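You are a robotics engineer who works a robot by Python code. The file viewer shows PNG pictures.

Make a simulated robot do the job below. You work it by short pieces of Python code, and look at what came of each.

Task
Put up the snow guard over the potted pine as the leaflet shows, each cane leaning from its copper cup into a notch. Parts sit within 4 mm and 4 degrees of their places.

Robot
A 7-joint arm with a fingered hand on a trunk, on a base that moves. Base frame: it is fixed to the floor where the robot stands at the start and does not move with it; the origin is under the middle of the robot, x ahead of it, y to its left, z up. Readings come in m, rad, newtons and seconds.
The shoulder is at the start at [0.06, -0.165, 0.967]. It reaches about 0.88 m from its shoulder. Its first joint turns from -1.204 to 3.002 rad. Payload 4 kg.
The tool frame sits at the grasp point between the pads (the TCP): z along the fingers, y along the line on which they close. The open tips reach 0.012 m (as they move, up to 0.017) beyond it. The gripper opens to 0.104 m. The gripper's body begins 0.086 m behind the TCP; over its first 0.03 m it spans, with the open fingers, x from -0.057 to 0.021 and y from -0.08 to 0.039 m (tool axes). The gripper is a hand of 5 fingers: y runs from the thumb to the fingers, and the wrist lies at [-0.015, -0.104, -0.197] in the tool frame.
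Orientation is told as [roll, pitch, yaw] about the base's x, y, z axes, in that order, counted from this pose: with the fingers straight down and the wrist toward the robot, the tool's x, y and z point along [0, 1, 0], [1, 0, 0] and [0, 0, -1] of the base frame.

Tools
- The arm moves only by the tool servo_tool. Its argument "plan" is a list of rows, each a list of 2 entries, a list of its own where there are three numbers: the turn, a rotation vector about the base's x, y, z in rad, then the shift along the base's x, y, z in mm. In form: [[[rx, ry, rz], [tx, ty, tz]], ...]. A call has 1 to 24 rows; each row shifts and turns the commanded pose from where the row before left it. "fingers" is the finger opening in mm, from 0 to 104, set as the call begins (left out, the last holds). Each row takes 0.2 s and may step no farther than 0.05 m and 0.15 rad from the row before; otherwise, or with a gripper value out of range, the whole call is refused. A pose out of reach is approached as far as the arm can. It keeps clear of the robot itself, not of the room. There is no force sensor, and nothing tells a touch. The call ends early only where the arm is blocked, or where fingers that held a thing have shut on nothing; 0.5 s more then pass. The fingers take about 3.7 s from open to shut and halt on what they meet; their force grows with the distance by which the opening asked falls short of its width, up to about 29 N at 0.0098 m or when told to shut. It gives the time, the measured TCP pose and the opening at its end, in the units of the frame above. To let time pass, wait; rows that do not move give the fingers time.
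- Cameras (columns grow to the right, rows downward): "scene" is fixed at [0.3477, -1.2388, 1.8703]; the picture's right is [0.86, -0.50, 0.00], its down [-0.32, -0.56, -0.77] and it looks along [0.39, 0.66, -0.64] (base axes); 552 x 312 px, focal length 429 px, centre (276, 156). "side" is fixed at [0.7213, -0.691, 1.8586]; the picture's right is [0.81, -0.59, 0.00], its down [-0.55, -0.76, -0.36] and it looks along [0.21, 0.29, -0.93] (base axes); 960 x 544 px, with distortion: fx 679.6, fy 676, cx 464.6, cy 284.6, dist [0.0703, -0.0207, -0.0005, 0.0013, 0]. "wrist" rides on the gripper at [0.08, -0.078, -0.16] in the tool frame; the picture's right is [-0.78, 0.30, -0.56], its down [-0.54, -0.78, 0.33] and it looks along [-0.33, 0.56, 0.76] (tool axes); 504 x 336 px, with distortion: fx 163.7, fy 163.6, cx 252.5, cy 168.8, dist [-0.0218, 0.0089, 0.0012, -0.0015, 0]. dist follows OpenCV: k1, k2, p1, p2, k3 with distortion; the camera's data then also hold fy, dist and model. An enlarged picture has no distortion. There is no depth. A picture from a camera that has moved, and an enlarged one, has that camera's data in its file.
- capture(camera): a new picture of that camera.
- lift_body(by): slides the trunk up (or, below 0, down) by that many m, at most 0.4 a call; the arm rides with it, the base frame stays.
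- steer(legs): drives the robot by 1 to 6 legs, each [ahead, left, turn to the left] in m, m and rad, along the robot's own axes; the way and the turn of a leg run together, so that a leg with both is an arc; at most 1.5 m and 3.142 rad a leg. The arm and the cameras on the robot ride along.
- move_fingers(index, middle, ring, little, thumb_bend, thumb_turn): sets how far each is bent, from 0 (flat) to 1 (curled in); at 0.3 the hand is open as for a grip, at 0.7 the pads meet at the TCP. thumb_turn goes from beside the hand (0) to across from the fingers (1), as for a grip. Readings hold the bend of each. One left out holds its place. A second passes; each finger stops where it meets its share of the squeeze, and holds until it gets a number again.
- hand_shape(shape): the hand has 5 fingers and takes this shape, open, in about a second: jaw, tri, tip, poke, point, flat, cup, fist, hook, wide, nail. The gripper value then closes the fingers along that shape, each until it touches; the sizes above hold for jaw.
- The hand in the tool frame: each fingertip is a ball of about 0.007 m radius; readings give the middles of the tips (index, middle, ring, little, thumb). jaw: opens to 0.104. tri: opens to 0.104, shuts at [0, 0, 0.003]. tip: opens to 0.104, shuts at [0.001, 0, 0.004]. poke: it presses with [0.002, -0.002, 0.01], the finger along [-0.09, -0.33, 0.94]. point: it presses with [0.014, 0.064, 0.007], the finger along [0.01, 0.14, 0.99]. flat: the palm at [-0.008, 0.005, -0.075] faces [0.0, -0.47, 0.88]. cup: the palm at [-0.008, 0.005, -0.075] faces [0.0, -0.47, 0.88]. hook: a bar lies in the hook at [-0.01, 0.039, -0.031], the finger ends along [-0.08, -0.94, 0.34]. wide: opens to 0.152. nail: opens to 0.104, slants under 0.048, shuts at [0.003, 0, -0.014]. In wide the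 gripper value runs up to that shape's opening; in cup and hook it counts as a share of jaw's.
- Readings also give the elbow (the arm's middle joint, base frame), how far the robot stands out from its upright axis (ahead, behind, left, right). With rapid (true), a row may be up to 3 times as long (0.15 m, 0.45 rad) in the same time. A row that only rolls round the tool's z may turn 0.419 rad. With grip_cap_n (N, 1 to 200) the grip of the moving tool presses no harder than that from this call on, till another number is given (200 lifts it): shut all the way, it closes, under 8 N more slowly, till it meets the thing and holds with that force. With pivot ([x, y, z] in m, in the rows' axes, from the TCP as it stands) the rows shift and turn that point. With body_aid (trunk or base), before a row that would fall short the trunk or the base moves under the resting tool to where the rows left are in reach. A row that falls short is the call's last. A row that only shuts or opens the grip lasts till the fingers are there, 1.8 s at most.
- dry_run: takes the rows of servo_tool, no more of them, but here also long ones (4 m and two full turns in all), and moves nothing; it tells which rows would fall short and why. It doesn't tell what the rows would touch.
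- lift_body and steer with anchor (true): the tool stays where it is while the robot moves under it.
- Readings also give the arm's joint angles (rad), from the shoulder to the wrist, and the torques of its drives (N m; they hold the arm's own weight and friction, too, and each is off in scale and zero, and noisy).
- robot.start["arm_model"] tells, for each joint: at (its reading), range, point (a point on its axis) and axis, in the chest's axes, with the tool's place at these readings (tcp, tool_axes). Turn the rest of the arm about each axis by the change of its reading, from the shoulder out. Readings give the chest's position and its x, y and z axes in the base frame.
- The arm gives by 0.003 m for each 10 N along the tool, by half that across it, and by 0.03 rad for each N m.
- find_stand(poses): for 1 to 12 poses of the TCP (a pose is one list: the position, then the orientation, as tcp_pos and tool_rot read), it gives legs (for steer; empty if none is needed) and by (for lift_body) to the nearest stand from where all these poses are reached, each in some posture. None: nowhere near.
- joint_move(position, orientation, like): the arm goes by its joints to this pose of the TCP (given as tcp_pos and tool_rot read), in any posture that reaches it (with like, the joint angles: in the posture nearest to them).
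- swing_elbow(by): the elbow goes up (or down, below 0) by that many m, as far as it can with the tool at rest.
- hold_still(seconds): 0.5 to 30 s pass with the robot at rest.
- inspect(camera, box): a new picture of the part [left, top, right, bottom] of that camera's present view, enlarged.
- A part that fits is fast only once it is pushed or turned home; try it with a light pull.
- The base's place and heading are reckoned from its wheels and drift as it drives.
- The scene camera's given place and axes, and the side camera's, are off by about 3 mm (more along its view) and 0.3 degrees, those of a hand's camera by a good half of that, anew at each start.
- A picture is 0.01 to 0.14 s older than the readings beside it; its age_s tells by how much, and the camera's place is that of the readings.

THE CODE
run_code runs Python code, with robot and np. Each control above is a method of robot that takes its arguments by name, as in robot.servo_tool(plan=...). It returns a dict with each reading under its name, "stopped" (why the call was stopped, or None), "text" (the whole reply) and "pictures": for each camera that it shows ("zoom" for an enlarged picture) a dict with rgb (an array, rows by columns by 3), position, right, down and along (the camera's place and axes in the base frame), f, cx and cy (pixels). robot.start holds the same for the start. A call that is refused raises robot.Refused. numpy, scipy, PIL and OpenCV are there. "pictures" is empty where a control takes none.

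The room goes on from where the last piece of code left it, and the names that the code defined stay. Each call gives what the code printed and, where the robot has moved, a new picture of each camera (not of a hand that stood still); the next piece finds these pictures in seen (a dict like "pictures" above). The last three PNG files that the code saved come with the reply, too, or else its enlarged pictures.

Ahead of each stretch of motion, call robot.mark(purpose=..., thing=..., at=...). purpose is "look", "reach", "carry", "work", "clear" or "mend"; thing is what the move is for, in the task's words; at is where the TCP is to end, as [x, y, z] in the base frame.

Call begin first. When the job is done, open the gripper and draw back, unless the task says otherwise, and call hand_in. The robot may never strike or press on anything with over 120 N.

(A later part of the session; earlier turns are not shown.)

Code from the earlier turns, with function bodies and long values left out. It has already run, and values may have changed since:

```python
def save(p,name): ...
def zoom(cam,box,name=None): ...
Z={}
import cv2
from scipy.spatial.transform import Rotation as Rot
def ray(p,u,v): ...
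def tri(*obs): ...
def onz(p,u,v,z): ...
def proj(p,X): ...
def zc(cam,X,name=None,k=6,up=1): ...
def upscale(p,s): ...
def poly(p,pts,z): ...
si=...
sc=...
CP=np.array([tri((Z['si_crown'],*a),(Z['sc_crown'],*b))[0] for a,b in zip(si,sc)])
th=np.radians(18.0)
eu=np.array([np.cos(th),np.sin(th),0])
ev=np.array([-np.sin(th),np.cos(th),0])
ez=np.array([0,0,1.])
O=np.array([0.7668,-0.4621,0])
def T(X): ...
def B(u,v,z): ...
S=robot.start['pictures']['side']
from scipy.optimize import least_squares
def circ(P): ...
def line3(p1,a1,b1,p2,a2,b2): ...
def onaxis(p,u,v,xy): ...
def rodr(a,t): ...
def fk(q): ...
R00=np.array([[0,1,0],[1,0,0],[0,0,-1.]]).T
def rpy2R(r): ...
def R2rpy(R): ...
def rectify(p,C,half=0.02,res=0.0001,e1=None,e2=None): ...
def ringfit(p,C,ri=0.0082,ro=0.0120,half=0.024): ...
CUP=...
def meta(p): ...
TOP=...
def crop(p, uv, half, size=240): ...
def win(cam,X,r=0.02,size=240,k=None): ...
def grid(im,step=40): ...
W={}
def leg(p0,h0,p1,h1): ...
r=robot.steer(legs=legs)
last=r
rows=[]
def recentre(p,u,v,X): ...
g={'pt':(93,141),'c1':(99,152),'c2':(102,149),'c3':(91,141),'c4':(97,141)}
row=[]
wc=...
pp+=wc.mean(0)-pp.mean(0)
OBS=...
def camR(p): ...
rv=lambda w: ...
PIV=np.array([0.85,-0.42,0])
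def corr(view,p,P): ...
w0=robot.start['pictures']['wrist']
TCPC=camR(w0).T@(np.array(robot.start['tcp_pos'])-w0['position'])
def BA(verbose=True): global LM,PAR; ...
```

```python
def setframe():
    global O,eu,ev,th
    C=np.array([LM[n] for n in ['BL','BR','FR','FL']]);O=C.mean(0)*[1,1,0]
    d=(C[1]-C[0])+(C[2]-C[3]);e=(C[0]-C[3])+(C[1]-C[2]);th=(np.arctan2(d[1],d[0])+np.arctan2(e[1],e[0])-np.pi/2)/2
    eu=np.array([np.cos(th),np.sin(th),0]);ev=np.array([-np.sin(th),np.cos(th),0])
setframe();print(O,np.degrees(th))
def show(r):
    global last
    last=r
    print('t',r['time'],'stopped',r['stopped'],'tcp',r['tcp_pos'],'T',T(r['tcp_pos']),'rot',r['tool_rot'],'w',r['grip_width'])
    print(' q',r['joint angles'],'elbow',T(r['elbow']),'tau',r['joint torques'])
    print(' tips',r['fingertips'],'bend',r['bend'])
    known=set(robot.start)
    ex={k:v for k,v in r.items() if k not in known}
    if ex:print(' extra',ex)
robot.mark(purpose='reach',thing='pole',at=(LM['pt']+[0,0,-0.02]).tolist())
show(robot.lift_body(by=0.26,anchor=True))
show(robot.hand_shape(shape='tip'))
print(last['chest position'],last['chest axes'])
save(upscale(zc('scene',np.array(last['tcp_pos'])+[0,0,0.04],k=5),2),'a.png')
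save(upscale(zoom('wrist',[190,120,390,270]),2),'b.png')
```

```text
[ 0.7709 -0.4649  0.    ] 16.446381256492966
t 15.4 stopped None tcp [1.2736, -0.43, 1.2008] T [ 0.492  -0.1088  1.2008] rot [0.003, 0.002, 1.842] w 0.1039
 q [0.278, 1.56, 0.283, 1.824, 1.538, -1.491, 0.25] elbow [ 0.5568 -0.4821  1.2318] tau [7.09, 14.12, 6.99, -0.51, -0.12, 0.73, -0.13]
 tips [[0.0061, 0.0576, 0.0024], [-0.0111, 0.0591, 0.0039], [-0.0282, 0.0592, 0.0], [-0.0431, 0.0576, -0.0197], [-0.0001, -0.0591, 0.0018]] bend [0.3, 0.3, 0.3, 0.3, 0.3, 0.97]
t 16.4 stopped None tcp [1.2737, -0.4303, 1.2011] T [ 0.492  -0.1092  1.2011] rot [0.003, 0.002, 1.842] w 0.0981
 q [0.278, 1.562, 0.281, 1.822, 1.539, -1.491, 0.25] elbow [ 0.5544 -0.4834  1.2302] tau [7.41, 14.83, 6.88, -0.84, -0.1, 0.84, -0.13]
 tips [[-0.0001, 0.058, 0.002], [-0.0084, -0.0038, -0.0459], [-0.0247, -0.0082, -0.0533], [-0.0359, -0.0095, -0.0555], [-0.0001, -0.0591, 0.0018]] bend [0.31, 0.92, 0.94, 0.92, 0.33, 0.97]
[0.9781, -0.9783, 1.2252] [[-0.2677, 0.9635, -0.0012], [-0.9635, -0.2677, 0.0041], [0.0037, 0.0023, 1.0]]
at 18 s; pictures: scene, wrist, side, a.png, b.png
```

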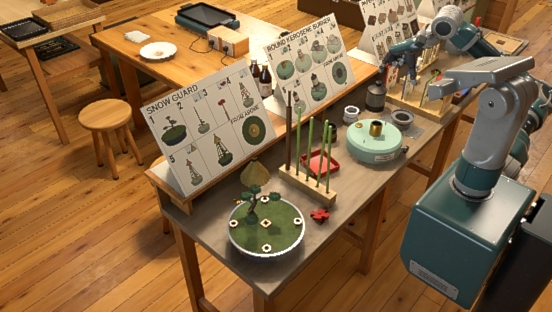

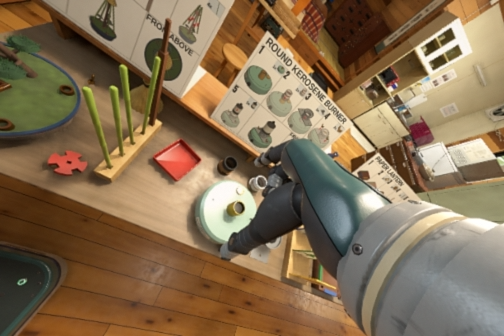

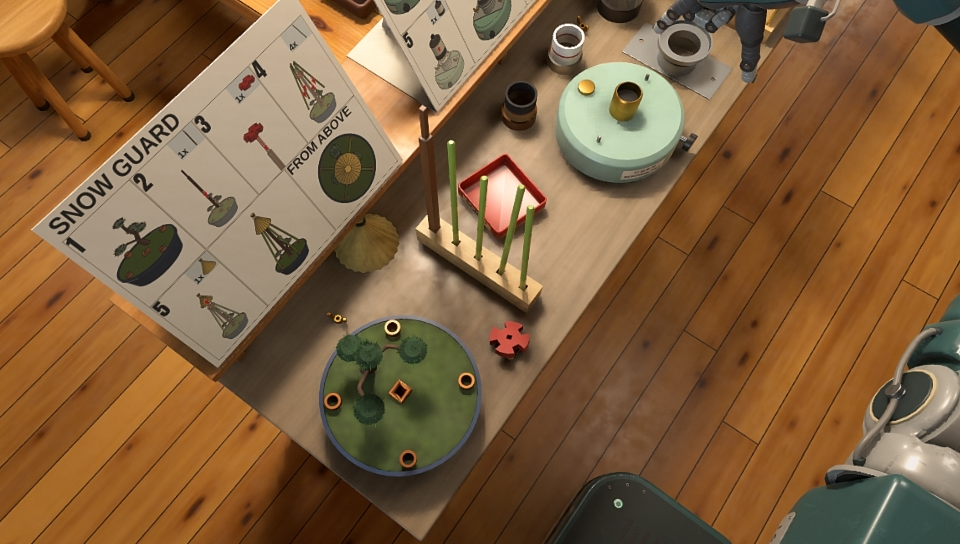

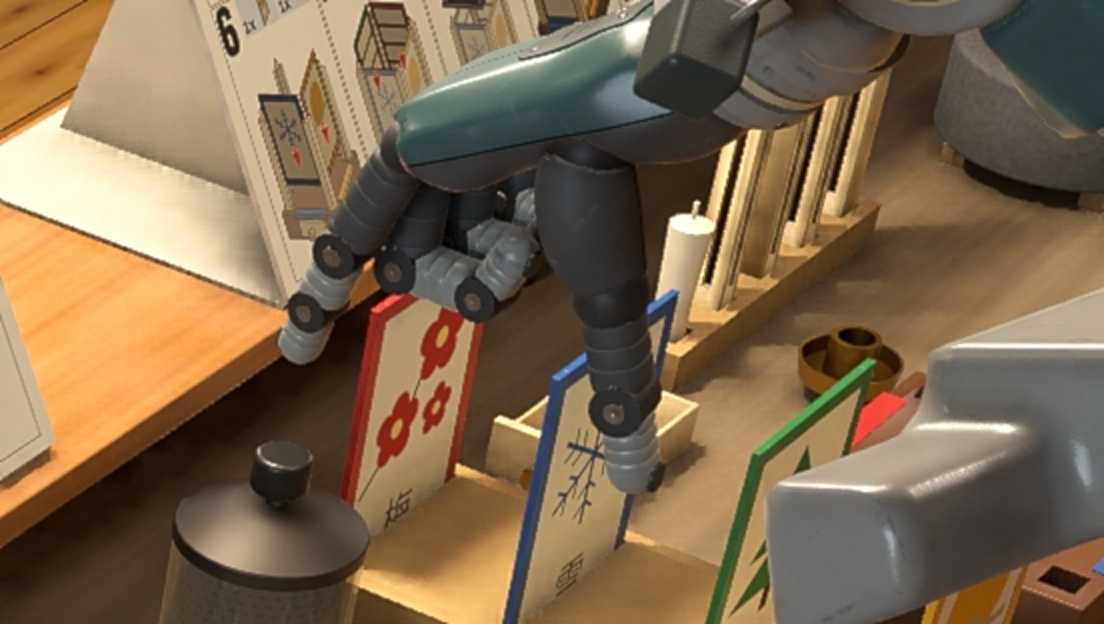

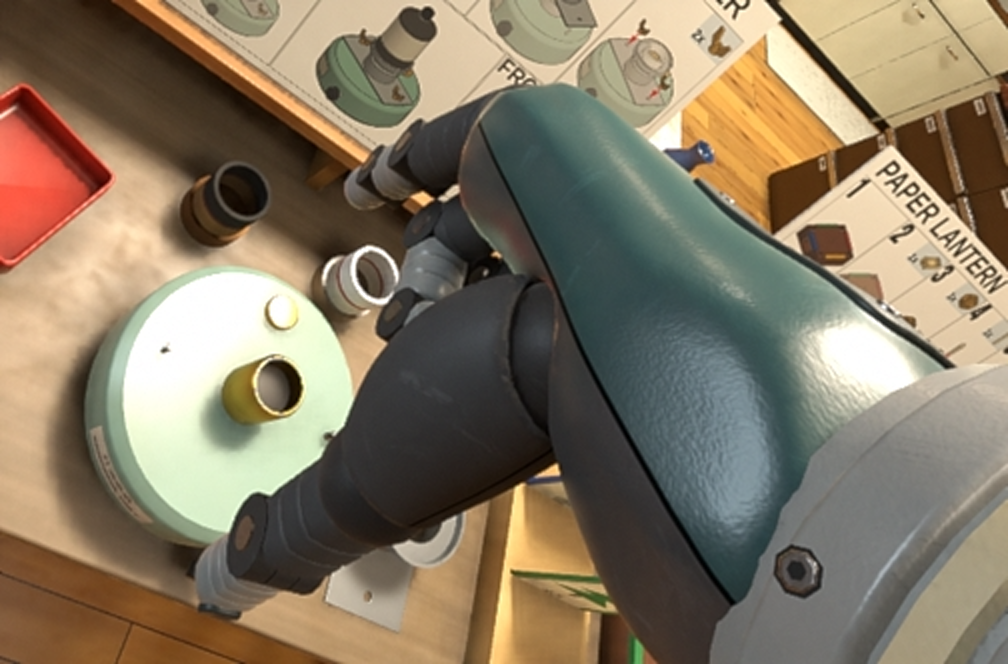

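```python
def C_(cam,p,view=None):return corr(cam if cam!='wrist' else (view or 'wnow'),p,PAR)
def pose():return np.array(last['tcp_pos']),rpy2R(last['tool_rot'])
def onplane(p,u,v,X0,n):
    o,d=ray(p,u,v);return o+d*((X0-o)@n)/(d@n)
p=C_('scene',upscale(zc('scene',np.array(last['tcp_pos'])+[0,0,0.04],k=5),2));t,R=pose()
for n,uv,x in [('idx tip',(300,342),0),('th tip',(630,470),0),('mid PIP',(393,272),0),('mid DIP',(474,302),-0.001),('idx PIP',(335,256),0.014),('idx DIP',(309,313),0.01),('th IP',(614,412),0.011),('cam',(690,60),0.09)]:
    print(n,R.T@(onplane(p,*uv,t+R[:,0]*x,R[:,0])-t))
def Rdown(ydeg):  # fingers down, tool y at this table angle
    return rv([0,0,th+np.radians(ydeg)])@R00
from scipy.interpolate import PchipInterpolator
CMD=[t.copy(),R.copy()]
def rows_for(wps,v=0.03,w=0.11,start=None,ease=True):
    p0,R0=start or CMD
    P=[p0]+[np.array(a,float) for a,_ in wps];RR=[R0]+[b for _,b in wps]
    seg=[max(np.linalg.norm(P[i+1]-P[i])/v,Rot.from_matrix(RR[i+1]@RR[i].T).magnitude()/w,1e-3) for i in range(len(wps))]
    s=np.r_[0,np.cumsum(seg)];L=s[-1]
    n=int(np.ceil(L+(2 if ease and L>0.15 else 0)))
    wt=np.array([min(1,(i+1)/3,(n-i)/3) for i in range(n)]) if ease else np.ones(n);ss=np.r_[0,np.cumsum(wt)]/wt.sum()*L
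    from scipy.spatial.transform import Slerp
    ss=np.clip(ss,0,L);PP=PchipInterpolator(s,np.array(P))(ss);Q=Slerp(s,Rot.from_matrix(np.array(RR)))(ss)
    return [[(Q[i+1]*Q[i].inv()).as_rotvec().tolist(),((PP[i+1]-PP[i])*1000).tolist()] for i in range(n)],PP,Q
def go(wps,v=0.03,w=0.11,pad=0,ease=True,**kw):
    rows,PP,Q=rows_for(wps,v,w,ease=ease);rows+=[[[0,0,0],[0,0,0]]]*pad
    for i in range(0,len(rows),24):
        r=robot.servo_tool(plan=rows[i:i+24],**(kw if i==0 else {}))
        if r['stopped']:break
    show(r);CMD[0]=np.array(wps[-1][0],float);CMD[1]=wps[-1][1]
    t,R=pose();print(' err mm',(t-CMD[0])*1000,'deg',np.degrees(Rot.from_matrix(R@CMD[1].T).as_rotvec()))
    if r['stopped']:print(r['text'])
    return r
def dry(wps):
    P=[CMD[0]]+[np.array(a,float) for a,_ in wps];RR=[CMD[1]]+[b for _,b in wps]
    rows=[[Rot.from_matrix(RR[i+1]@RR[i].T).as_rotvec().tolist(),((P[i+1]-P[i])*1000).tolist()] for i in range(len(wps))]
    print(robot.dry_run(plan=rows)['text'])
a,b=C_('side',Z['si_rack']),C_('scene',Z['sc_rack'])
for n,ua,ub in [('polesh',(352,112),(226,52)),('polebot',(373,328),(223,203)),('c1b',(424,360),(245.5,215)),('c2b',(477,396),(269.5,229)),('c3b',(529,431),(293.5,244)),('c4b',(582,467),(318,259))]:
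    X,r=tri((a,*ua),(b,*ub));print(n,T(X),r)
a,b=C_('side',Z['si_crown']),C_('scene',Z['sc_crown'])
print('table',T(tri((a,519,513),(b,551,556))[0]),T(tri((a,669,35),(b,720,206))[0]))
for n in TOP:print(n,T(LM[n]))
dry([(LM['pt']+[0,0,0.03],Rdown(90)),(LM['pt']+[0,0,-0.01],Rdown(90)),(LM['pt']+[0,0,0.09],Rdown(90)),(B(0.1,-0.05,1.28),Rdown(90)),(B(0,0,1.23),Rdown(90)),(B(0,0,1.16),Rdown(90))])
```

```text
idx tip [0.     0.0619 0.0079]
th tip [-0.     -0.0566  0.0076]
mid PIP [ 0.      0.0343 -0.027 ]
mid DIP [-0.001   0.0059 -0.0266]
idx PIP [ 0.014   0.0478 -0.0331]
idx DIP [ 0.01    0.0553 -0.0089]
th IP [ 0.011  -0.052  -0.0154]
cam [ 0.09   -0.0843 -0.1668]
polesh [0.2543 0.1293 1.0935] [0.0003 0.0003]
polebot [0.2545 0.1287 0.8193] [0.0004 0.0004]
c1b [0.2548 0.084  0.822 ] [0.0001 0.0001]
c2b [0.254  0.0373 0.8234] [0.0002 0.0002]
c3b [ 0.255  -0.0067  0.8208] [0.0003 0.0003]
c4b [ 0.2548 -0.0513  0.8201] [0.0002 0.0002]
table [ 0.1538 -0.1025  0.777 ] [ 0.236  -0.0758  0.7763]
pt [0.2565 0.131  1.1543]
c1 [0.2651 0.0955 1.1008]
c2 [0.2475 0.0302 1.1009]
c3 [ 0.2647 -0.0149  1.1009]
c4 [ 0.2477 -0.0402  1.1011]
every row is in reach
fingertips at the last pose, as now bent (base frame): [[0.753, -0.41, 1.159], [0.779, -0.467, 1.208], [0.795, -0.466, 1.217], [0.806, -0.463, 1.223], [0.786, -0.523, 1.159]]
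at 21 s; pictures: scene, wrist, side, 124_zoom.png
```

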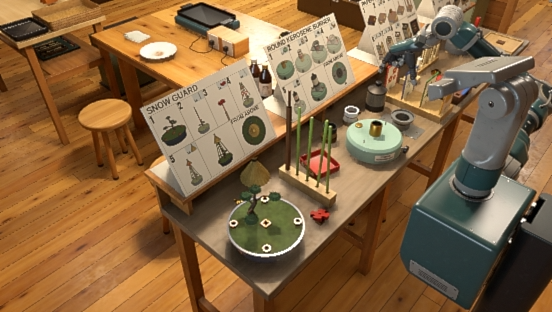

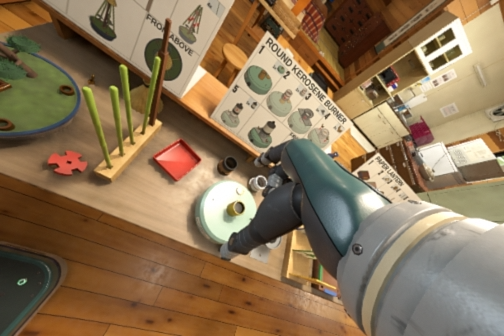

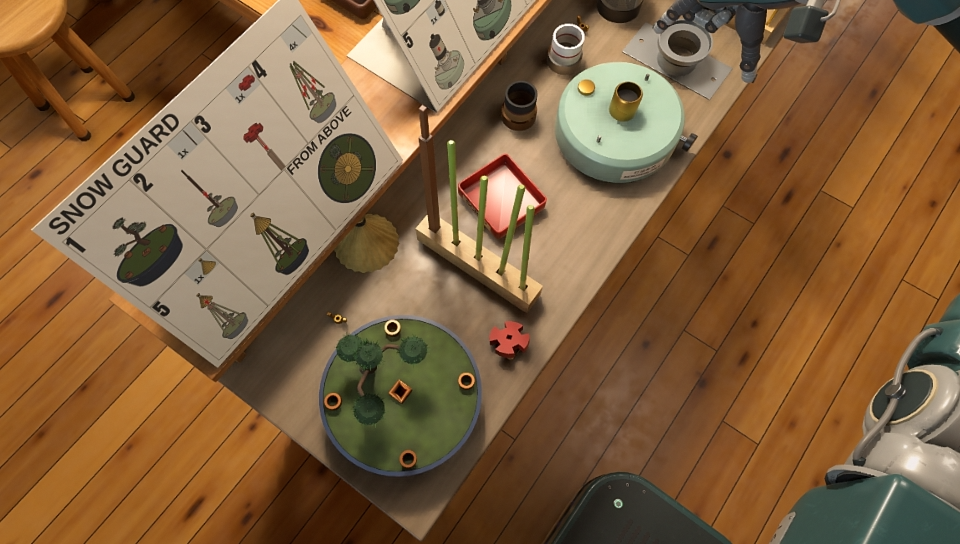

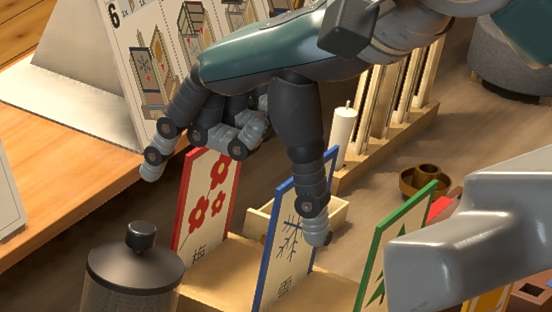

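```python
go([(LM['pt']+[0,0,0.028],Rdown(90))],v=0.035,fingers=26)
def inv_guess(cam,X):
    # the point to hand to the uncorrected window function so that X is centred
    base=robot.start['pictures'][cam] if cam!='wrist' else robot.capture(camera='wrist')['pictures']['wrist']
    q=C_(cam,base);c=camR(q).T@(np.array(X)-q['position']);return np.array(base['position'])+camR(base)@c
def look(cam,X,r=0.02,size=400,k=None):
    if k is None:
        base=robot.start['pictures'][cam];pos=base['position'] if cam!='wrist' else pose()[0]+pose()[1]@[0.08,-0.078,-0.16]
        d=np.linalg.norm(np.array(X)-pos);k=min(8,max(1.2,base['rgb'].shape[0]/(2.3*base['f']*r/d)))
    return win(cam,inv_guess(cam,X),r,size,k=k)
def look3(X,r=0.03,size=400,name='a.png',cams=('side','scene','wrist')):
    V={c:look(c,X,r,size) for c in cams};save(np.hstack([V[c]['rgb'] for c in cams]),name);return V
V=look3(LM['pt']+[0,0,0.018],0.04,500)
```

```text
t 26.9 stopped None tcp [0.9758, -0.2666, 1.1834] T [0.2526 0.1322 1.1834] rot [-0.003, 0.004, 1.861] w 0.0254
 q [-0.871, 2.546, 0.845, 1.332, 1.827, -0.908, 0.611] elbow [ 0.3976 -0.2659  1.4046] tau [18.31, 4.16, 6.24, -4.63, -0.16, 0.49, -0.15]
 tips [[-0.0002, 0.02, 0.0042], [-0.0085, -0.0045, -0.0471], [-0.0247, -0.0069, -0.0557], [-0.0374, -0.0079, -0.0618], [-0.0009, -0.021, 0.0039]] bend [0.6, 0.93, 0.95, 0.96, 0.61, 1.0]
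 extra {"joints allow a turn about the tool's z of": [0.524, -1.047]}
 err mm [-4.0646  0.0213  1.1358] deg [-0.1708 -0.23    0.1814]
at 27 s; pictures: scene, wrist, side, a.png
```

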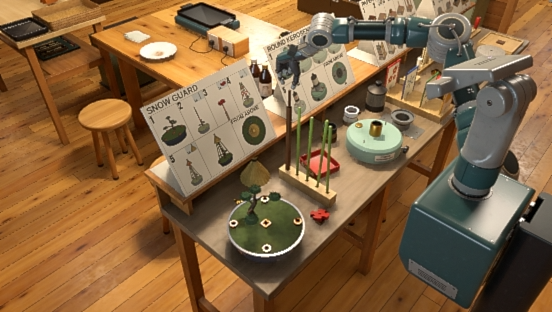

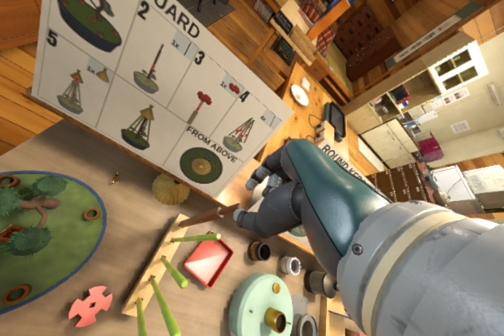

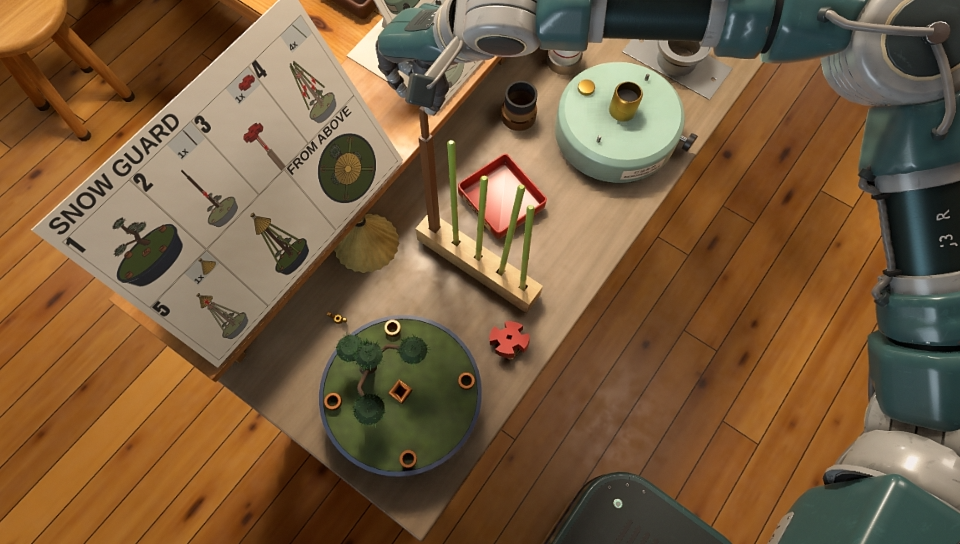

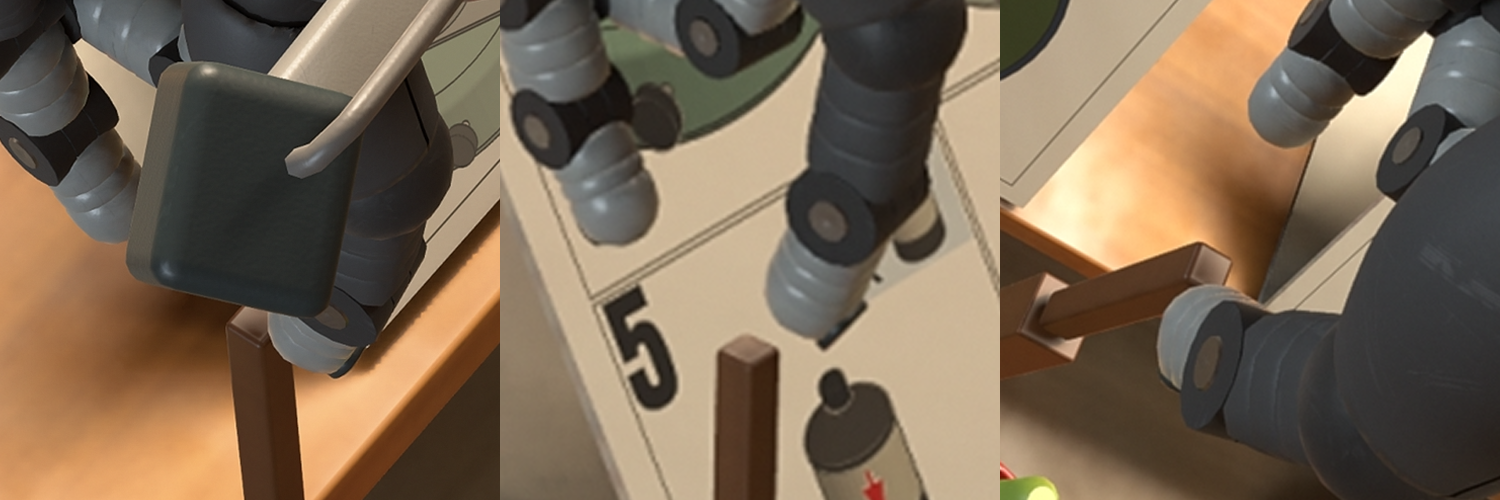

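```python
def ringfit2(p,C,ri=0.0083,ro=0.0121,half=0.022):
    res=0.0001;im,n=rectify(p,C,half,res)
    f=cv2.GaussianBlur(np.log(im.astype(np.float32)+8),(0,0),2)
    m=int(ro/res)+8;yy,xx=np.mgrid[-m:m+1,-m:m+1];rr=np.hypot(xx,yy)*res;an=np.arctan2(yy,xx)
    wgt=np.exp(-(rr-ri)**2/(2*.00015**2))+np.exp(-(rr-ro)**2/(2*.00015**2))
    s=0
    for ch in (f[...,0],2*(f[...,0]-f[...,1])):
        gx=cv2.Sobel(ch,cv2.CV_32F,1,0);gy=cv2.Sobel(ch,cv2.CV_32F,0,1);mg=gx*gx+gy*gy;nrm=(mg+0.01)**0.75
        s=s+cv2.matchTemplate((gx*gx-gy*gy)/nrm,(wgt*np.cos(2*an)).astype(np.float32),cv2.TM_CCORR)+cv2.matchTemplate(2*gx*gy/nrm,(wgt*np.sin(2*an)).astype(np.float32),cv2.TM_CCORR)
    j,i=np.unravel_index(s.argmax(),s.shape)
    X=np.array(C)+np.array([(i+m-n)*res,-(j+m-n)*res,0])
    for r in (ri,ro):cv2.circle(im,(int(i+m),int(j+m)),int(r/res),(0,255,255),1)
    return proj(p,X)[0],X,cv2.resize(im,(200,200),interpolation=cv2.INTER_AREA)
def sight(view,names):
    row=[];out={}
    for n in names:
        try:
            p=win('wrist',inv_guess('wrist',LM[n]),0.035 if n in CUP else 0.01,500 if n in CUP else 200,k=7)
        except Exception as e:
            print(n,e);row.append(np.zeros((200,200,3),np.uint8));continue
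        W[view,n]=p
        if n in CUP:
            uv,X,im=ringfit2(C_('wrist',p),LM[n]);out[n]=uv;print(n,(X-LM[n])*1000)
        else: im=grid(p['rgb'],50)
        row.append(im)
    while len(row)%6:row.append(np.zeros((200,200,3),np.uint8))
    save(np.vstack([np.hstack(row[i:i+6]) for i in range(0,len(row),6)]),'s.png');return out
def addobs(view,d):
    for n,uv in d.items():OBS.append((view,n,meta(W[view,n]),np.array(uv,float)))
o2=sight('w2',['BL','BR','FR','pt','c1','c2']+['k%d'%i for i in range(8,16)]+['c3','c4'])
```

```text
BL [0.1 1.  0. ]
BR [0.7 1.  0. ]
FR [0.9 0.5 0. ]
at 27 s; pictures: s.png
```

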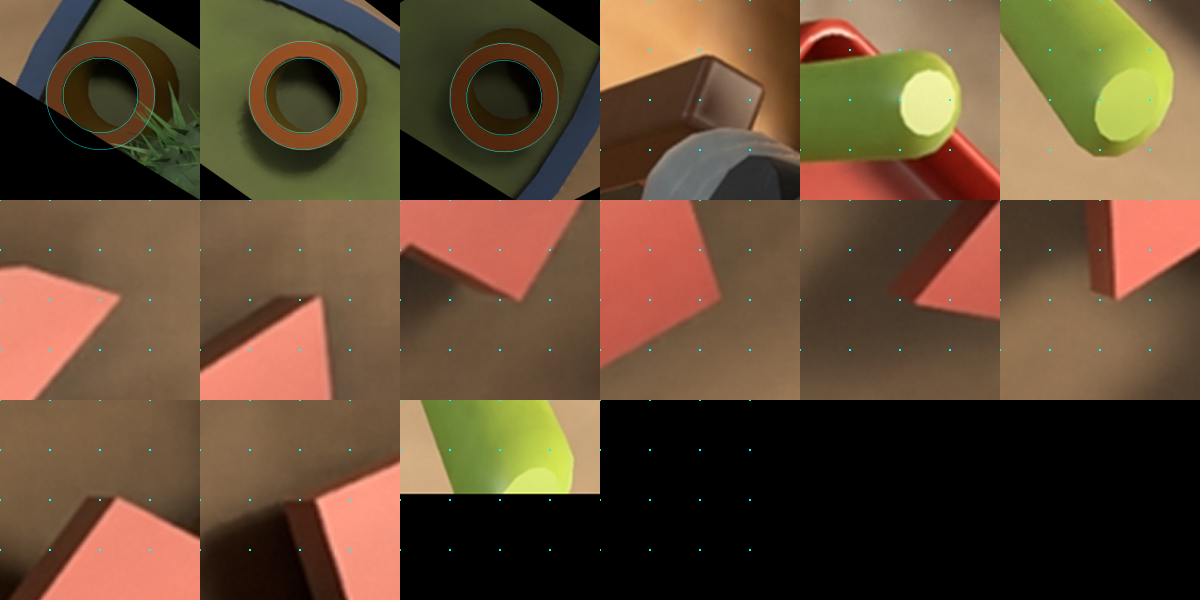

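```python
o2.update(pt=(127,96),c1=(128,103),c2=(127,104),k8=(122,96),k9=(121,96),k10=(120,102),k11=(121,98),k12=(113,103),k13=(115,100),k14=(116,97),k15=(115,99))
addobs('w2',o2);BA();setframe();print(O,np.degrees(th))
def draw(V,pts=(),balls=(),lines=(),view=None,name='a.png'):
    ims=[]
    for c,p in V.items():
        q=C_(c,p,view);im=p['rgb'].copy();P=lambda X:tuple(int(round(a*16)) for a in proj(q,X)[0])
        for X in pts:cv2.circle(im,P(X),24,(0,255,255),-1,cv2.LINE_AA,4)
        for X,r in balls:cv2.circle(im,P(X),int(16*q['f']*r/((X-q['position'])@q['along'])),(255,255,0),1,cv2.LINE_AA,4)
        for X,Y in lines:cv2.line(im,P(X),P(Y),(0,255,255),1,cv2.LINE_AA,4)
        ims.append(im)
    out=np.hstack(ims)
    if name:save(out,name)
    return out
def vpose(view=None):
    t,R=pose()
    if view in PAR:c=PAR[view];t=t+c[:3];R=rv(c[3:])@R
    return t,R
def tips(view=None):
    t,R=vpose(view);return t+np.array(last['fingertips'])@R.T
F=tips('w2');draw(V,[LM['pt']],[(F[0],.0072),(F[4],.008)],view='w2');print(T(F[[0,4]]),T(LM['pt']))
```

```text
side [-0.0002 -0.0002  0.0053  0.0021 -0.0017  0.0046]
scene [ 0.0028  0.0011  0.0027 -0.0019 -0.0008  0.0002]
wrist [ 0.0002  0.0002 -0.0031 -0.0008  0.0056  0.003 ]
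odo [ 0.0037 -0.0089 -0.0231]
w1 [ 0.0002  0.0003  0.0007  0.0014  0.0007 -0.0007]
w2 [-0.0002 -0.0003 -0.0009 -0.0002 -0.001  -0.0007]
w_start [-0.0001  0.      0.0002 -0.0002 -0.0002 -0.0003]
rms mm 0.09782109551205348 [('w1', 'k12', array([-0.2879,  0.111 ])), ('w2', 'pt', array([0.0887, 0.2653])), ('w1', 'c1', array([-0.243 ,  0.0582]))]
BL [ 0.6842 -0.4147  0.85  ]
BR [ 0.8203 -0.3751  0.8498]
FL [ 0.7239 -0.5509  0.85  ]
FR [ 0.8599 -0.5112  0.85  ]
c1 [ 0.9994 -0.2978  1.103 ]
c2 [ 1.0008 -0.3652  1.103 ]
c3 [ 1.0298 -0.4036  1.103 ]
c4 [ 1.0207 -0.4326  1.1031]
pt [ 0.9813 -0.2662  1.1562]
[ 0.7721 -0.463   0.    ] 16.25725759661178
[[0.2504 0.1512 1.1782]
 [0.2513 0.1102 1.1787]] [0.2559 0.1304 1.1562]
at 27 s; pictures: a.png
```

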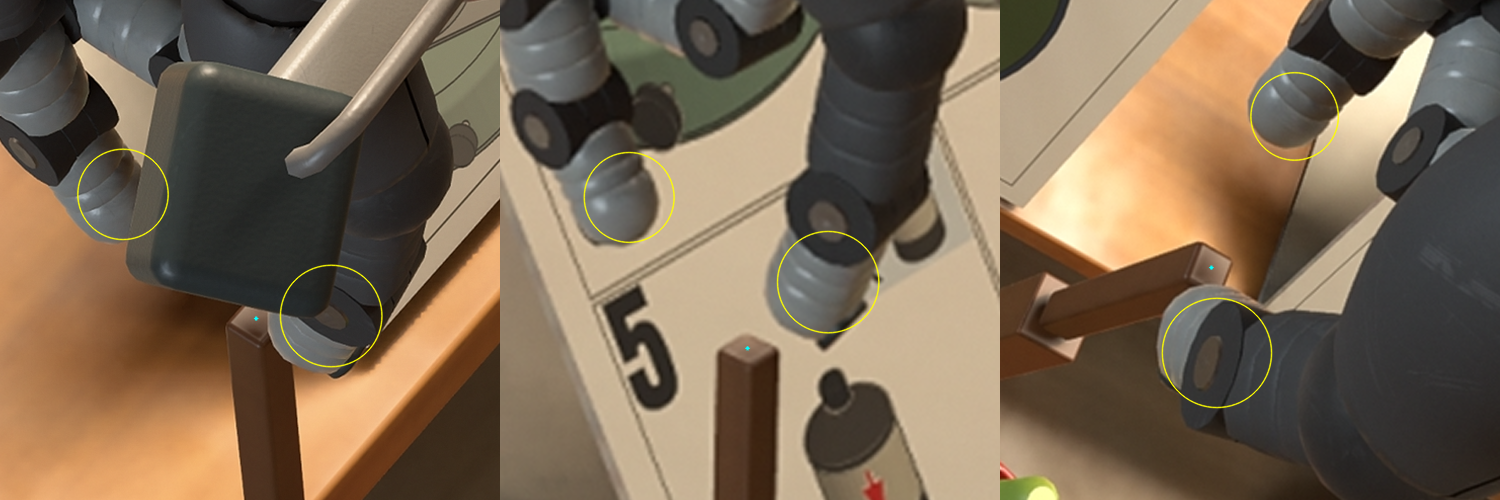

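```python
KNOWN={}
def addtips(view,V,px):
    t,R=pose()
    for fi,n in [(0,'zi_'+view),(4,'zt_'+view)]:
        KNOWN[n]=(view,t,R,np.array(last['fingertips'][fi]))
        for c in px:
            uv=px[c][0 if fi==0 else 1]
            if uv is not None:OBS.append((c if c!='wrist' else view,n,meta(V[c]),np.array(uv,float)))
addtips('w2',V,{'side':[(108,198),(321,324)],'scene':[(113,202),(317,287)],'wrist':[(293,104),(213,341)]})
def BA(verbose=True):
    global PAR,LM
    names=sorted({o[1] for o in OBS});views=sorted({o[0] for o in OBS}-{'side','scene'})
    for o in OBS:o[2].setdefault('_R',camR(o[2]))
    blocks=[('side',[.003,.003,.005,.004,.004,.004]),('scene',[.003,.003,.005,.004,.004,.004]),('wrist',[.0017,.0017,.0025,.003,.003,.003]),('odo',[.05,.05,.05])]+[(v,[.0006]*3+[.002]*3) for v in views]
    sig=np.concatenate([b[1] for b in blocks]);nb=len(sig)
    X0=np.array([tri(*[(corr(o[0],o[2],PAR),*o[3]) for o in OBS if o[1]==n])[0] for n in names])
    x0=np.r_[np.concatenate([PAR.get(n,np.zeros(6)) for n,_ in blocks])/sig,np.zeros(X0.size)]
    def unpack(x):
        P={};k=0
        for n,s in blocks:P[n]=x[k:k+len(s)]*np.array(s);k+=len(s)
        return P,dict(zip(names,X0+0.001*x[nb:].reshape(-1,3)))
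    def f(x):
        P,L=unpack(x);res=[x[:nb]];cache={}
        for v,n,p,uv in OBS:
            if v not in cache:
                q=corr(v,p,P);cache[v]=(q['position'],np.array([q['right'],q['down'],q['along']]))
            c=cache[v][1]@(L[n]-cache[v][0])
            res.append((c[:2]-c[2]*(uv-[p['cx'],p['cy']])/p['f'])/(0.0002 if n[0]!='z' else 0.0004))
        zz=np.array([L[n][2] for n in CUP]);res.append((zz-zz.mean())/0.0003)
        for n,(v,t,R,a) in KNOWN.items():res.append((t+P[v][:3]+R@a-L[n])/0.0006)
        return np.concatenate(res)
    s=least_squares(f,x0,loss='soft_l1',f_scale=2,max_nfev=30);PAR,LM=unpack(s.x)
    if verbose:
        for k,v in PAR.items():print(k,v)
        rr=s.fun[nb:nb+2*len(OBS)].reshape(-1,2)*0.2;print('rms mm',np.sqrt((rr**2).mean()),[(OBS[i][0],OBS[i][1],rr[i]) for i in np.argsort(-np.linalg.norm(rr,axis=1))[:3]])
    setframe();print(O,np.degrees(th),{n:T(LM[n]) for n in list(CUP)+list(TOP)})
BA()
F=tips('w2');draw(V,[LM['pt']],[(F[0],.0072),(F[4],.008)],view='w2');print(T(F[[0,4]]),T(LM['zi_w2']),T(LM['zt_w2']))
print('pole top');poly(C_('side',Z['si_ptop']),[(473,75),(521,104),(484,147),(436,116)],LM['pt'][2])
print('sock');poly(C_('side',Z['si_sock']),[(476,118),(663,254),(517,446),(330,306)],LM['BL'][2]-0.0035)
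```

```text
side [-0.001   0.0006  0.004   0.0019 -0.002   0.0045]
scene [ 0.0021  0.0009  0.0014 -0.002  -0.0012  0.0002]
wrist [ 0.0009  0.0016 -0.0045 -0.0008  0.0057  0.0031]
odo [ 0.0069 -0.0096 -0.0235]
w1 [ 0.0001  0.0004  0.0007  0.0014  0.0008 -0.0007]
w2 [-0.0001 -0.0004 -0.001  -0.0002 -0.0009 -0.0007]
w_start [-0.      0.      0.0002 -0.0002 -0.0003 -0.0001]
rms mm 0.10148028559919484 [('w2', 'pt', array([0.1704, 0.2707])), ('side', 'zt_w2', array([-0.051 , -0.3031])), ('w1', 'k12', array([-0.2847,  0.1102]))]
[ 0.7735 -0.4642  0.    ] 16.247043713206267 {'BL': array([-0.0708,  0.0709,  0.8514]), 'BR': array([0.0709, 0.0708, 0.8512]), 'FR': array([ 0.0708, -0.0708,  0.8514]), 'FL': array([-0.0708, -0.0709,  0.8514]), 'pt': array([0.2558, 0.1302, 1.1575]), 'c1': array([0.2643, 0.0948, 1.1043]), 'c2': array([0.2468, 0.0297, 1.1043]), 'c3': array([ 0.264 , -0.0152,  1.1042]), 'c4': array([ 0.2471, -0.0404,  1.1044])}
[[0.2494 0.1528 1.1781]
 [0.2504 0.1118 1.1786]] [0.2493 0.1532 1.1782] [0.2503 0.1115 1.1785]
pole top
 centre [ 0.9826 -0.2682  1.1575] edges mm [7.4 7.7 7.5 7.4] ang [ -72.9 -162.6  105.4   16.2]
sock
 centre [ 0.7734 -0.4647  0.8479] edges mm [25.5 25.6 25.6 25.4] ang [ -73.3 -163.4  106.3   16.4]
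at 27 s; pictures: a.png
```

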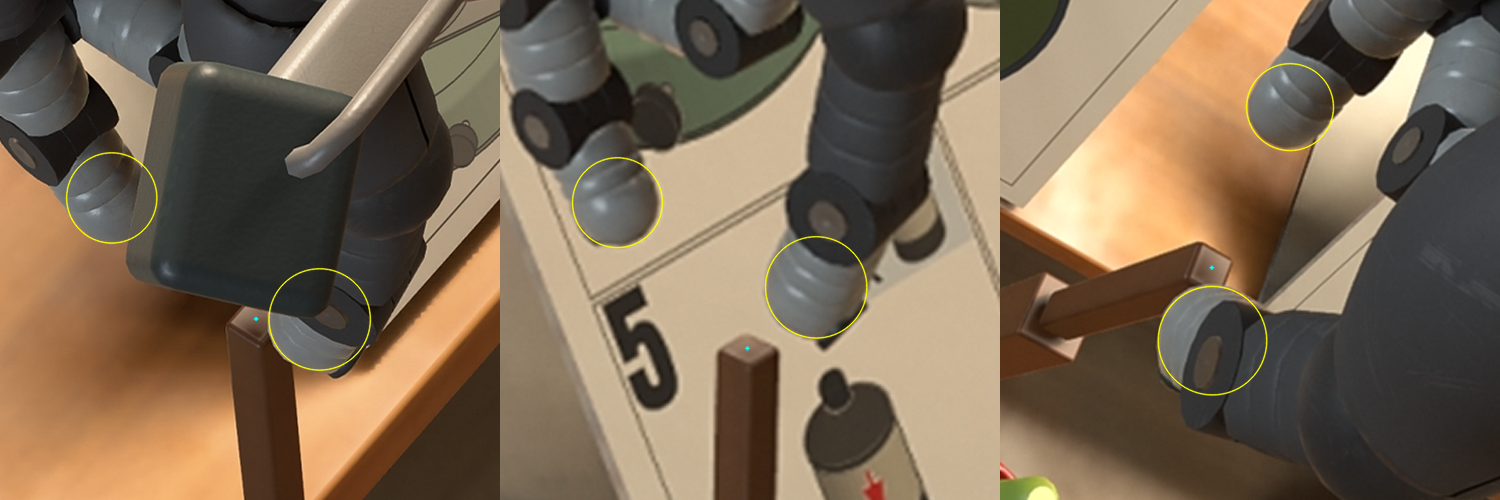

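```python
def D(u,v,z):return u*eu+v*ev+z*ez
def sync():CMD[0],CMD[1]=pose()
sync()
go([(CMD[0]+D(0.0055,-0.0022,-0.012),Rdown(90)),(CMD[0]+D(0.0063,-0.0025,-0.0335),Rdown(90))],v=0.014,fingers=20)
V=look3(LM['pt']+[0,0,-0.01],0.03,500)
F=tips('w2');draw(V,[LM['pt'],LM['pt']-[0,0,0.013]],[(F[0],.0072),(F[4],.008)],view='w2');print(T(F[[0,4]]))
```

```text
t 28.7 stopped None tcp [0.9837, -0.2678, 1.1493] T [0.2568 0.1298 1.1493] rot [0.005, -0.003, 1.852] w 0.0203
 q [-0.892, 2.517, 0.805, 1.395, 1.772, -0.836, 0.674] elbow [ 0.4038 -0.2664  1.3967] tau [18.13, 3.93, 6.67, -4.58, -0.26, 0.56, -0.14]
 tips [[0.0005, 0.0169, 0.0044], [-0.0085, -0.0045, -0.0471], [-0.0247, -0.0069, -0.0557], [-0.0374, -0.0079, -0.0618], [-0.0002, -0.0177, 0.0027]] bend [0.62, 0.93, 0.95, 0.96, 0.63, 1.0]
 extra {"joints allow a turn about the tool's z of": [0.698, -1.047]}
 err mm [ 1.1521 -0.5624 -0.6   ] deg [ 0.0853  0.323  -0.1348]
[[0.2561 0.1464 1.144 ]
 [0.2567 0.1118 1.1456]]
at 29 s; pictures: scene, wrist, side, a.png
```

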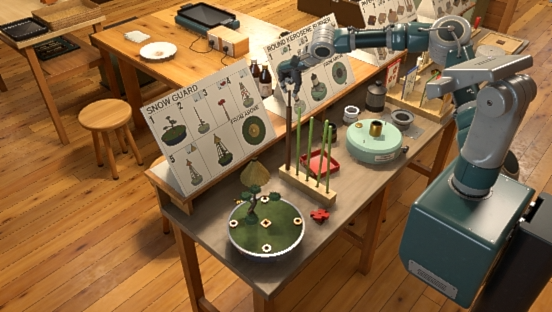

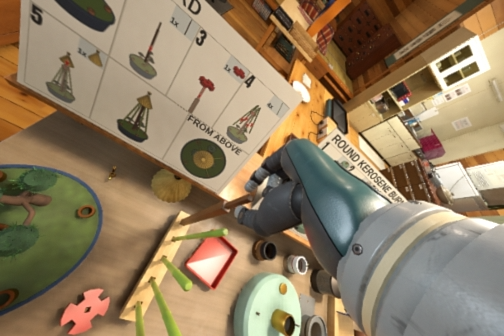

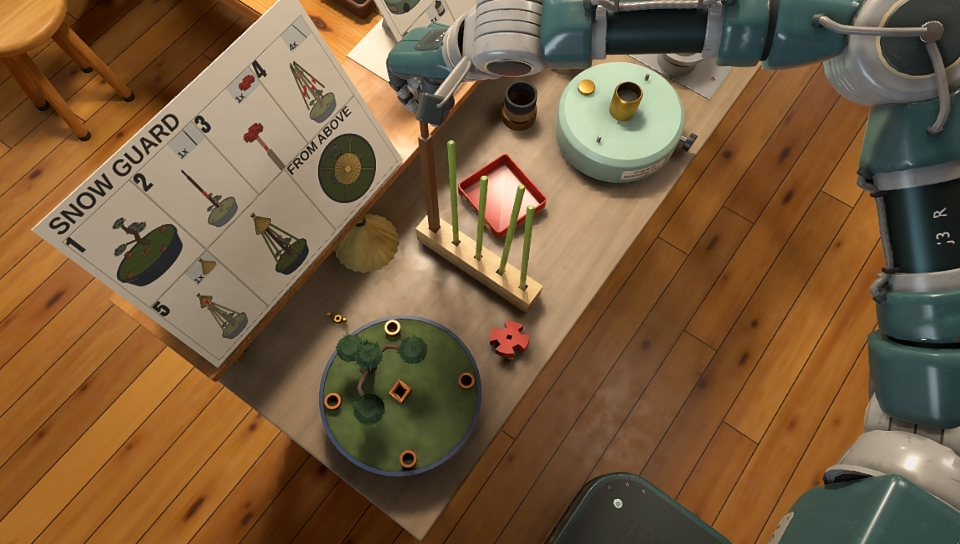

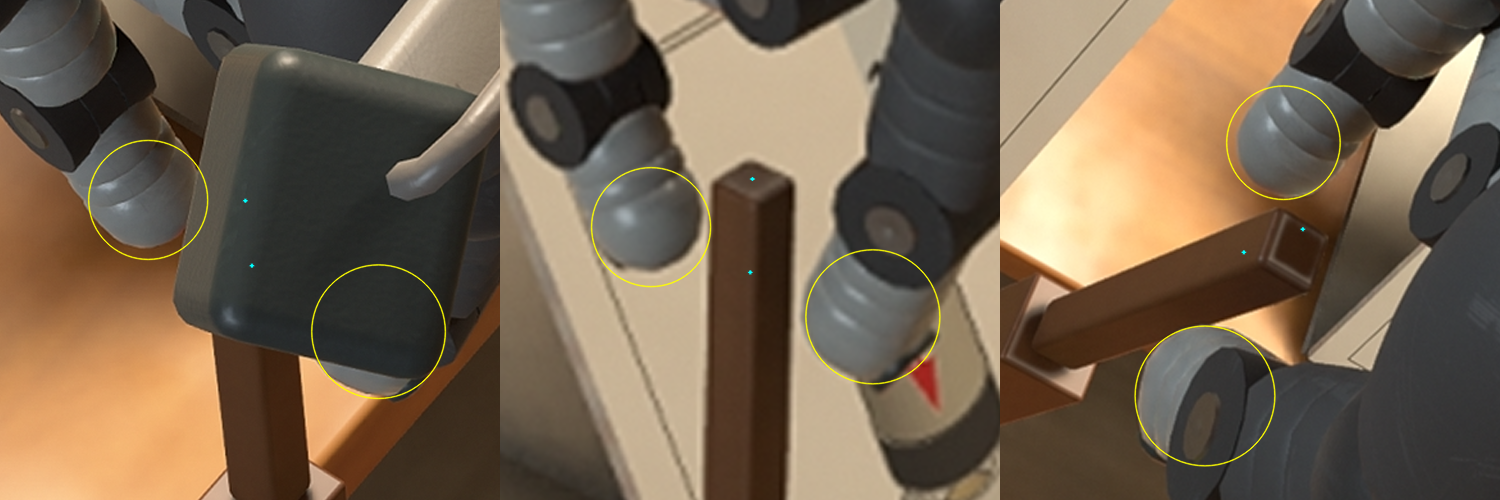

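```python
a,b=C_('side',Z['si_leaf']),C_('scene',Z['sc_leaf'])
LTL,LBL,LBR=[tri((a,*ua),(b,*ub))[0] for ua,ub in [((110,328),(264,222)),((367,524),(453,592)),((630,226),(829,340))]]
print(T(LTL),T(LBL),T(LBR))
l1=(LBR-LBL)/np.linalg.norm(LBR-LBL);l2=LTL-LBL;l2-=l1*(l2@l1);l2/=np.linalg.norm(l2)
PATCH={}
def gray(im):
    g=np.log(im.astype(np.float32).mean(2)+10);return cv2.GaussianBlur(g,(0,0),1.5)-cv2.GaussianBlur(g,(0,0),12)
def match(p,n,sr=0.008):
    X,e1,e2,tm,h=PATCH[n];X=LM.get(n,X);res=0.0002
    im,k=rectify(p,X,h+sr,res,e1,e2);s=cv2.matchTemplate(gray(im),tm,cv2.TM_CCOEFF_NORMED)
    j,i=np.unravel_index(s.argmax(),s.shape);c=(s.shape[0]-1)/2
    if min(i,j)==0 or max(i,j)==s.shape[0]-1:return None,0,None
    di=0.5*(s[j,i-1]-s[j,i+1])/(s[j,i-1]-2*s[j,i]+s[j,i+1]);dj=0.5*(s[j-1,i]-s[j+1,i])/(s[j-1,i]-2*s[j,i]+s[j+1,i])
    d=np.array([i+di-c,-(j+dj-c)])*res
    return proj(p,X+d[0]*e1+d[1]*e2)[0],float(s.max()),d
def addpatch(n,X,e1,e2,h=0.014):
    p=look('side',X,h*2.2,400);q=C_('side',p);im,_=rectify(q,X,h+0.006,0.0002,e1,e2)
    PATCH[n]=(X,e1,e2,gray(im)[30:-30,30:-30].copy(),h)
    p2=look('scene',X,h*2.5,400);uv,s,d=match(C_('scene',p2),n)
    print(n,round(s,2),None if d is None else d*1000)
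    if s>0.75:
        OBS.append(('side',n,meta(p),proj(q,X)[0]));OBS.append(('scene',n,meta(p2),uv));LM[n]=X
    else:del PATCH[n]
Sc=C_('side',S)
for i,uv in enumerate([(62,222),(113,175),(165,126),(74,245),(143,182),(202,124),(260,70),(163,310),(200,273),(243,88),(297,163),(345,113),(252,132),(290,258),(262,226)]):
    addpatch('L%02d'%i,onplane(Sc,*uv,LBL,np.cross(l1,l2)),l1,l2)
def wsight(names=None):
    base=robot.capture(camera='wrist')['pictures']['wrist'];q=C_('wrist',base);out=[]
    for n in names or list(PATCH)+list(CUP):
        X=LM[n];d=(X-q['position'])@q['along']
        if d<0.05 or d/np.linalg.norm(X-q['position'])<0.45:continue
        u,v=proj(q,X)[0]
        if not(10<u<494 and 10<v<326):continue
        k=min(6,max(1.5,336*d/(163.7*0.09)));w,h=252/k,168/k;u=min(max(u,w),504-w);v=min(max(v,h),336-h)
        p=zoom('wrist',[round(u-w),round(v-h),round(u+w),round(v+h)])
        if n in CUP:uv,_,im=ringfit2(C_('wrist',p),X,half=0.019)
        else:
            uv,s,_=match(C_('wrist',p),n)
            if s<0.8:continue
        out.append((n,meta(p),uv))
    return out
def locate(view,obs=None,add=True):
    obs=obs or wsight();P=dict(PAR);sg=np.array([.0012]*3+[.003]*3)
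    def f(x,obs):
        P[view]=x*sg;q=corr(view,obs[0][1],P);Rc=np.array([q['right'],q['down'],q['along']]);res=[x]
        for n,p,uv in obs:
            c=Rc@(LM[n]-q['position']);res.append((c[:2]-c[2]*(uv-[p['cx'],p['cy']])/p['f'])/0.0003)
        return np.concatenate(res)
    s=least_squares(f,np.zeros(6),args=(obs,),loss='soft_l1');s=least_squares(f,s.x,args=(obs,),loss='cauchy',f_scale=2)
    e=np.linalg.norm(s.fun[6:].reshape(-1,2),axis=1)*0.3;good=[o for o,k in zip(obs,e) if k<1.0]
    s=least_squares(f,s.x,args=(good,));PAR[view]=s.x*sg
    print(view,'corr mm/mrad',PAR[view]*1000,{o[0]:round(float(k),2) for o,k in zip(obs,e)})
    if add:OBS.extend((view,)+o for o in good)
locate('w3')
```

```text
[-0.1311  0.3647  1.1758] [-0.131   0.215   0.9131] [0.2917 0.2183 0.907 ]
L00 0.99 [0.7768 0.3488]
L01 0.98 [1.0433 0.6658]
L02 0.98 [1.4463 1.0154]
L03 0.98 [0.7662 0.3925]
L04 0.98 [1.202  0.8216]
L05 0.98 [1.5783 1.2106]
L06 0.97 [1.8482 1.5605]
L07 0.99 [1.0081 0.6722]
L08 0.97 [1.3111 0.9823]
L09 0.98 [1.7584 1.4467]
L10 0.97 [1.946  1.8313]
L11 0.96 [2.1457 2.3206]
L12 0.96 [1.8047 1.494 ]
L13 0.97 [1.8673 1.633 ]
L14 0.95 [1.7708 1.5524]
w3 corr mm/mrad [ 1.2597  0.7257 -2.7494 -2.9554  4.8287 -0.6861] {'L05': 0.41, 'L06': 0.34, 'L07': 0.63, 'L08': 0.18, 'L09': 0.26, 'L10': 0.73, 'L11': 0.66, 'L12': 0.14, 'L13': 1.61, 'L14': 0.9, 'BR': 0.74}
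at 29 s; pictures: 228_zoom.png, 229_zoom.png, 230_zoom.png
```

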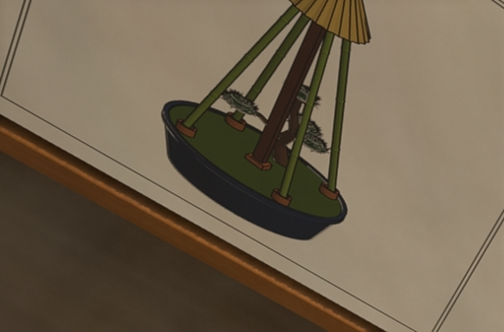

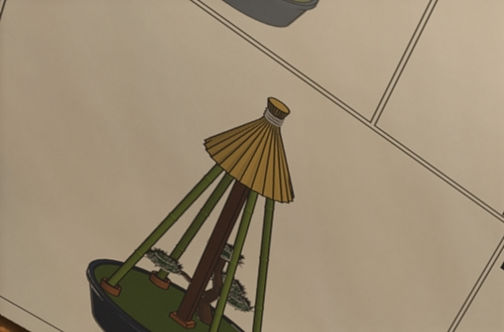

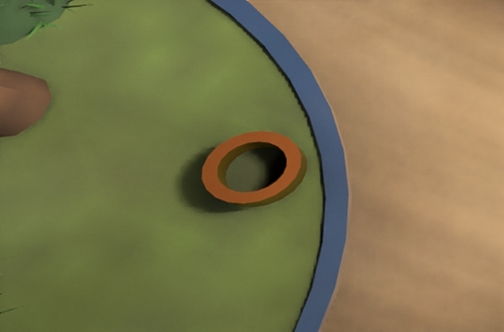

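```python
import time
OBS=[o for o in OBS if o[0]!='w3'];PAR.pop('w3')
OBS.extend(('w3',)+o for o in wsight())
OBS.append(('w3','pt',meta(V['wrist']),np.array([296,251.])))
addtips('w3',V,{'side':[(141,189),None],'scene':[(145,214),(370,316)],'wrist':[(293,141),(206,393)]})
VS=[.001]*3+[.003]*3
def BA(verbose=True):
    global PAR,LM
    from scipy.sparse import lil_matrix
    names=sorted({o[1] for o in OBS});views=sorted({o[0] for o in OBS}-{'side','scene'})
    for o in OBS:
        if '_R' not in o[2]:o[2]['_R']=camR(o[2])
    blocks=[('side',[.003,.003,.005,.004,.004,.004]),('scene',[.003,.003,.005,.004,.004,.004]),('wrist',[.0017,.0017,.0025,.003,.003,.003]),('odo',[.05,.05,.05])]+[(v,VS) for v in views]
    sig=np.concatenate([b[1] for b in blocks]);nb=len(sig)
    X0=np.array([tri(*[(corr(o[0],o[2],PAR),*o[3]) for o in OBS if o[1]==n])[0] for n in names])
    x0=np.r_[np.concatenate([PAR.get(n,np.zeros(6)) for n,_ in blocks])/sig,np.zeros(X0.size)]
    allv=['side','scene']+views;vi=np.array([allv.index(o[0]) for o in OBS]);ni=np.array([names.index(o[1]) for o in OBS])
    xy=np.array([(o[3]-[o[2]['cx'],o[2]['cy']])/o[2]['f'] for o in OBS]);sg=np.array([0.0002 if o[1][0]!='z' else 0.0004 for o in OBS]);rep={o[0]:o[2] for o in OBS}
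    def unpack(x):
        P={};k=0
        for n,s in blocks:P[n]=x[k:k+len(s)]*np.array(s);k+=len(s)
        return P,X0+0.001*x[nb:].reshape(-1,3)
    def f(x):
        P,X=unpack(x);L=dict(zip(names,X));Q=[corr(v,rep[v],P) for v in allv]
        Rc=np.array([[q['right'],q['down'],q['along']] for q in Q]);tc=np.array([q['position'] for q in Q])
        c=np.einsum('nij,nj->ni',Rc[vi],X[ni]-tc[vi]);res=[x[:nb],((c[:,:2]-c[:,2:]*xy)/sg[:,None]).ravel()]
        zz=np.array([L[n][2] for n in CUP]);res.append((zz-zz.mean())/0.0002)
        for n,(v,t,R,a) in KNOWN.items():res.append((t+P[v][:3]+R@a-L[n])/0.0007)
        return np.concatenate(res)
    s=least_squares(f,x0,loss='soft_l1',f_scale=2,max_nfev=25);P,X=unpack(s.x);PAR.update(P);LM=dict(zip(names,X))
    if verbose:
        for k,v in P.items():print(k,v*1000)
        rr=s.fun[nb:nb+2*len(OBS)].reshape(-1,2)*0.2;print('rms mm',np.sqrt((rr**2).mean()),[(OBS[i][0],OBS[i][1],rr[i]) for i in np.argsort(-np.linalg.norm(rr,axis=1))[:3]])
    setframe();print(O,np.degrees(th),{n:T(LM[n]) for n in list(CUP)+list(TOP)})
t_=time.time();BA();print(time.time()-t_)
F=tips('w3');draw(V,[LM['pt']],[(F[0],.0072),(F[4],.008)],view='w3');print(T(F[[0,4]]),T(LM['zi_w3']),T(LM['zt_w3']))
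```

```text
side [-1.9485  0.2687  4.4658  1.9753 -2.0585  3.7782]
scene [ 1.9301  1.0769  2.4026 -1.5056 -1.7325 -0.4896]
wrist [ 0.8492  1.4159 -4.6093 -0.6209  4.2309  1.6821]
odo [  7.741  -11.0101 -23.1631]
w1 [ 0.2073  0.35    0.9415  2.5697  0.4876 -1.0608]
w2 [ 0.1883 -0.9327 -0.8988  0.8673 -1.0908 -1.2513]
w3 [-0.4048  0.5218 -0.328  -1.5688  0.0876  1.161 ]
w_start [-0.022  -0.0431  0.6345 -0.3391 -0.9485 -0.9914]
rms mm 0.10988113996783098 [('w3', 'pt', array([ 0.1257, -0.9202])), ('w2', 'pt', array([0.1785, 0.3641])), ('scene', 'zt_w3', array([-0.305 , -0.2011]))]
[ 0.7739 -0.465   0.    ] 16.30498396486686 {'BL': array([-0.0708,  0.0708,  0.852 ]), 'BR': array([0.0708, 0.0707, 0.8519]), 'FR': array([ 0.0707, -0.0707,  0.852 ]), 'FL': array([-0.0707, -0.0708,  0.852 ]), 'pt': array([0.2555, 0.13  , 1.1579]), 'c1': array([0.264 , 0.0948, 1.1047]), 'c2': array([0.2465, 0.0298, 1.1047]), 'c3': array([ 0.2636, -0.0151,  1.1047]), 'c4': array([ 0.2468, -0.0403,  1.1048])}
0.27509570121765137
[[0.256  0.1479 1.1446]
 [0.2567 0.1133 1.1462]] [0.2564 0.1479 1.1451] [0.2568 0.1133 1.1457]
at 29 s; pictures: a.png
```

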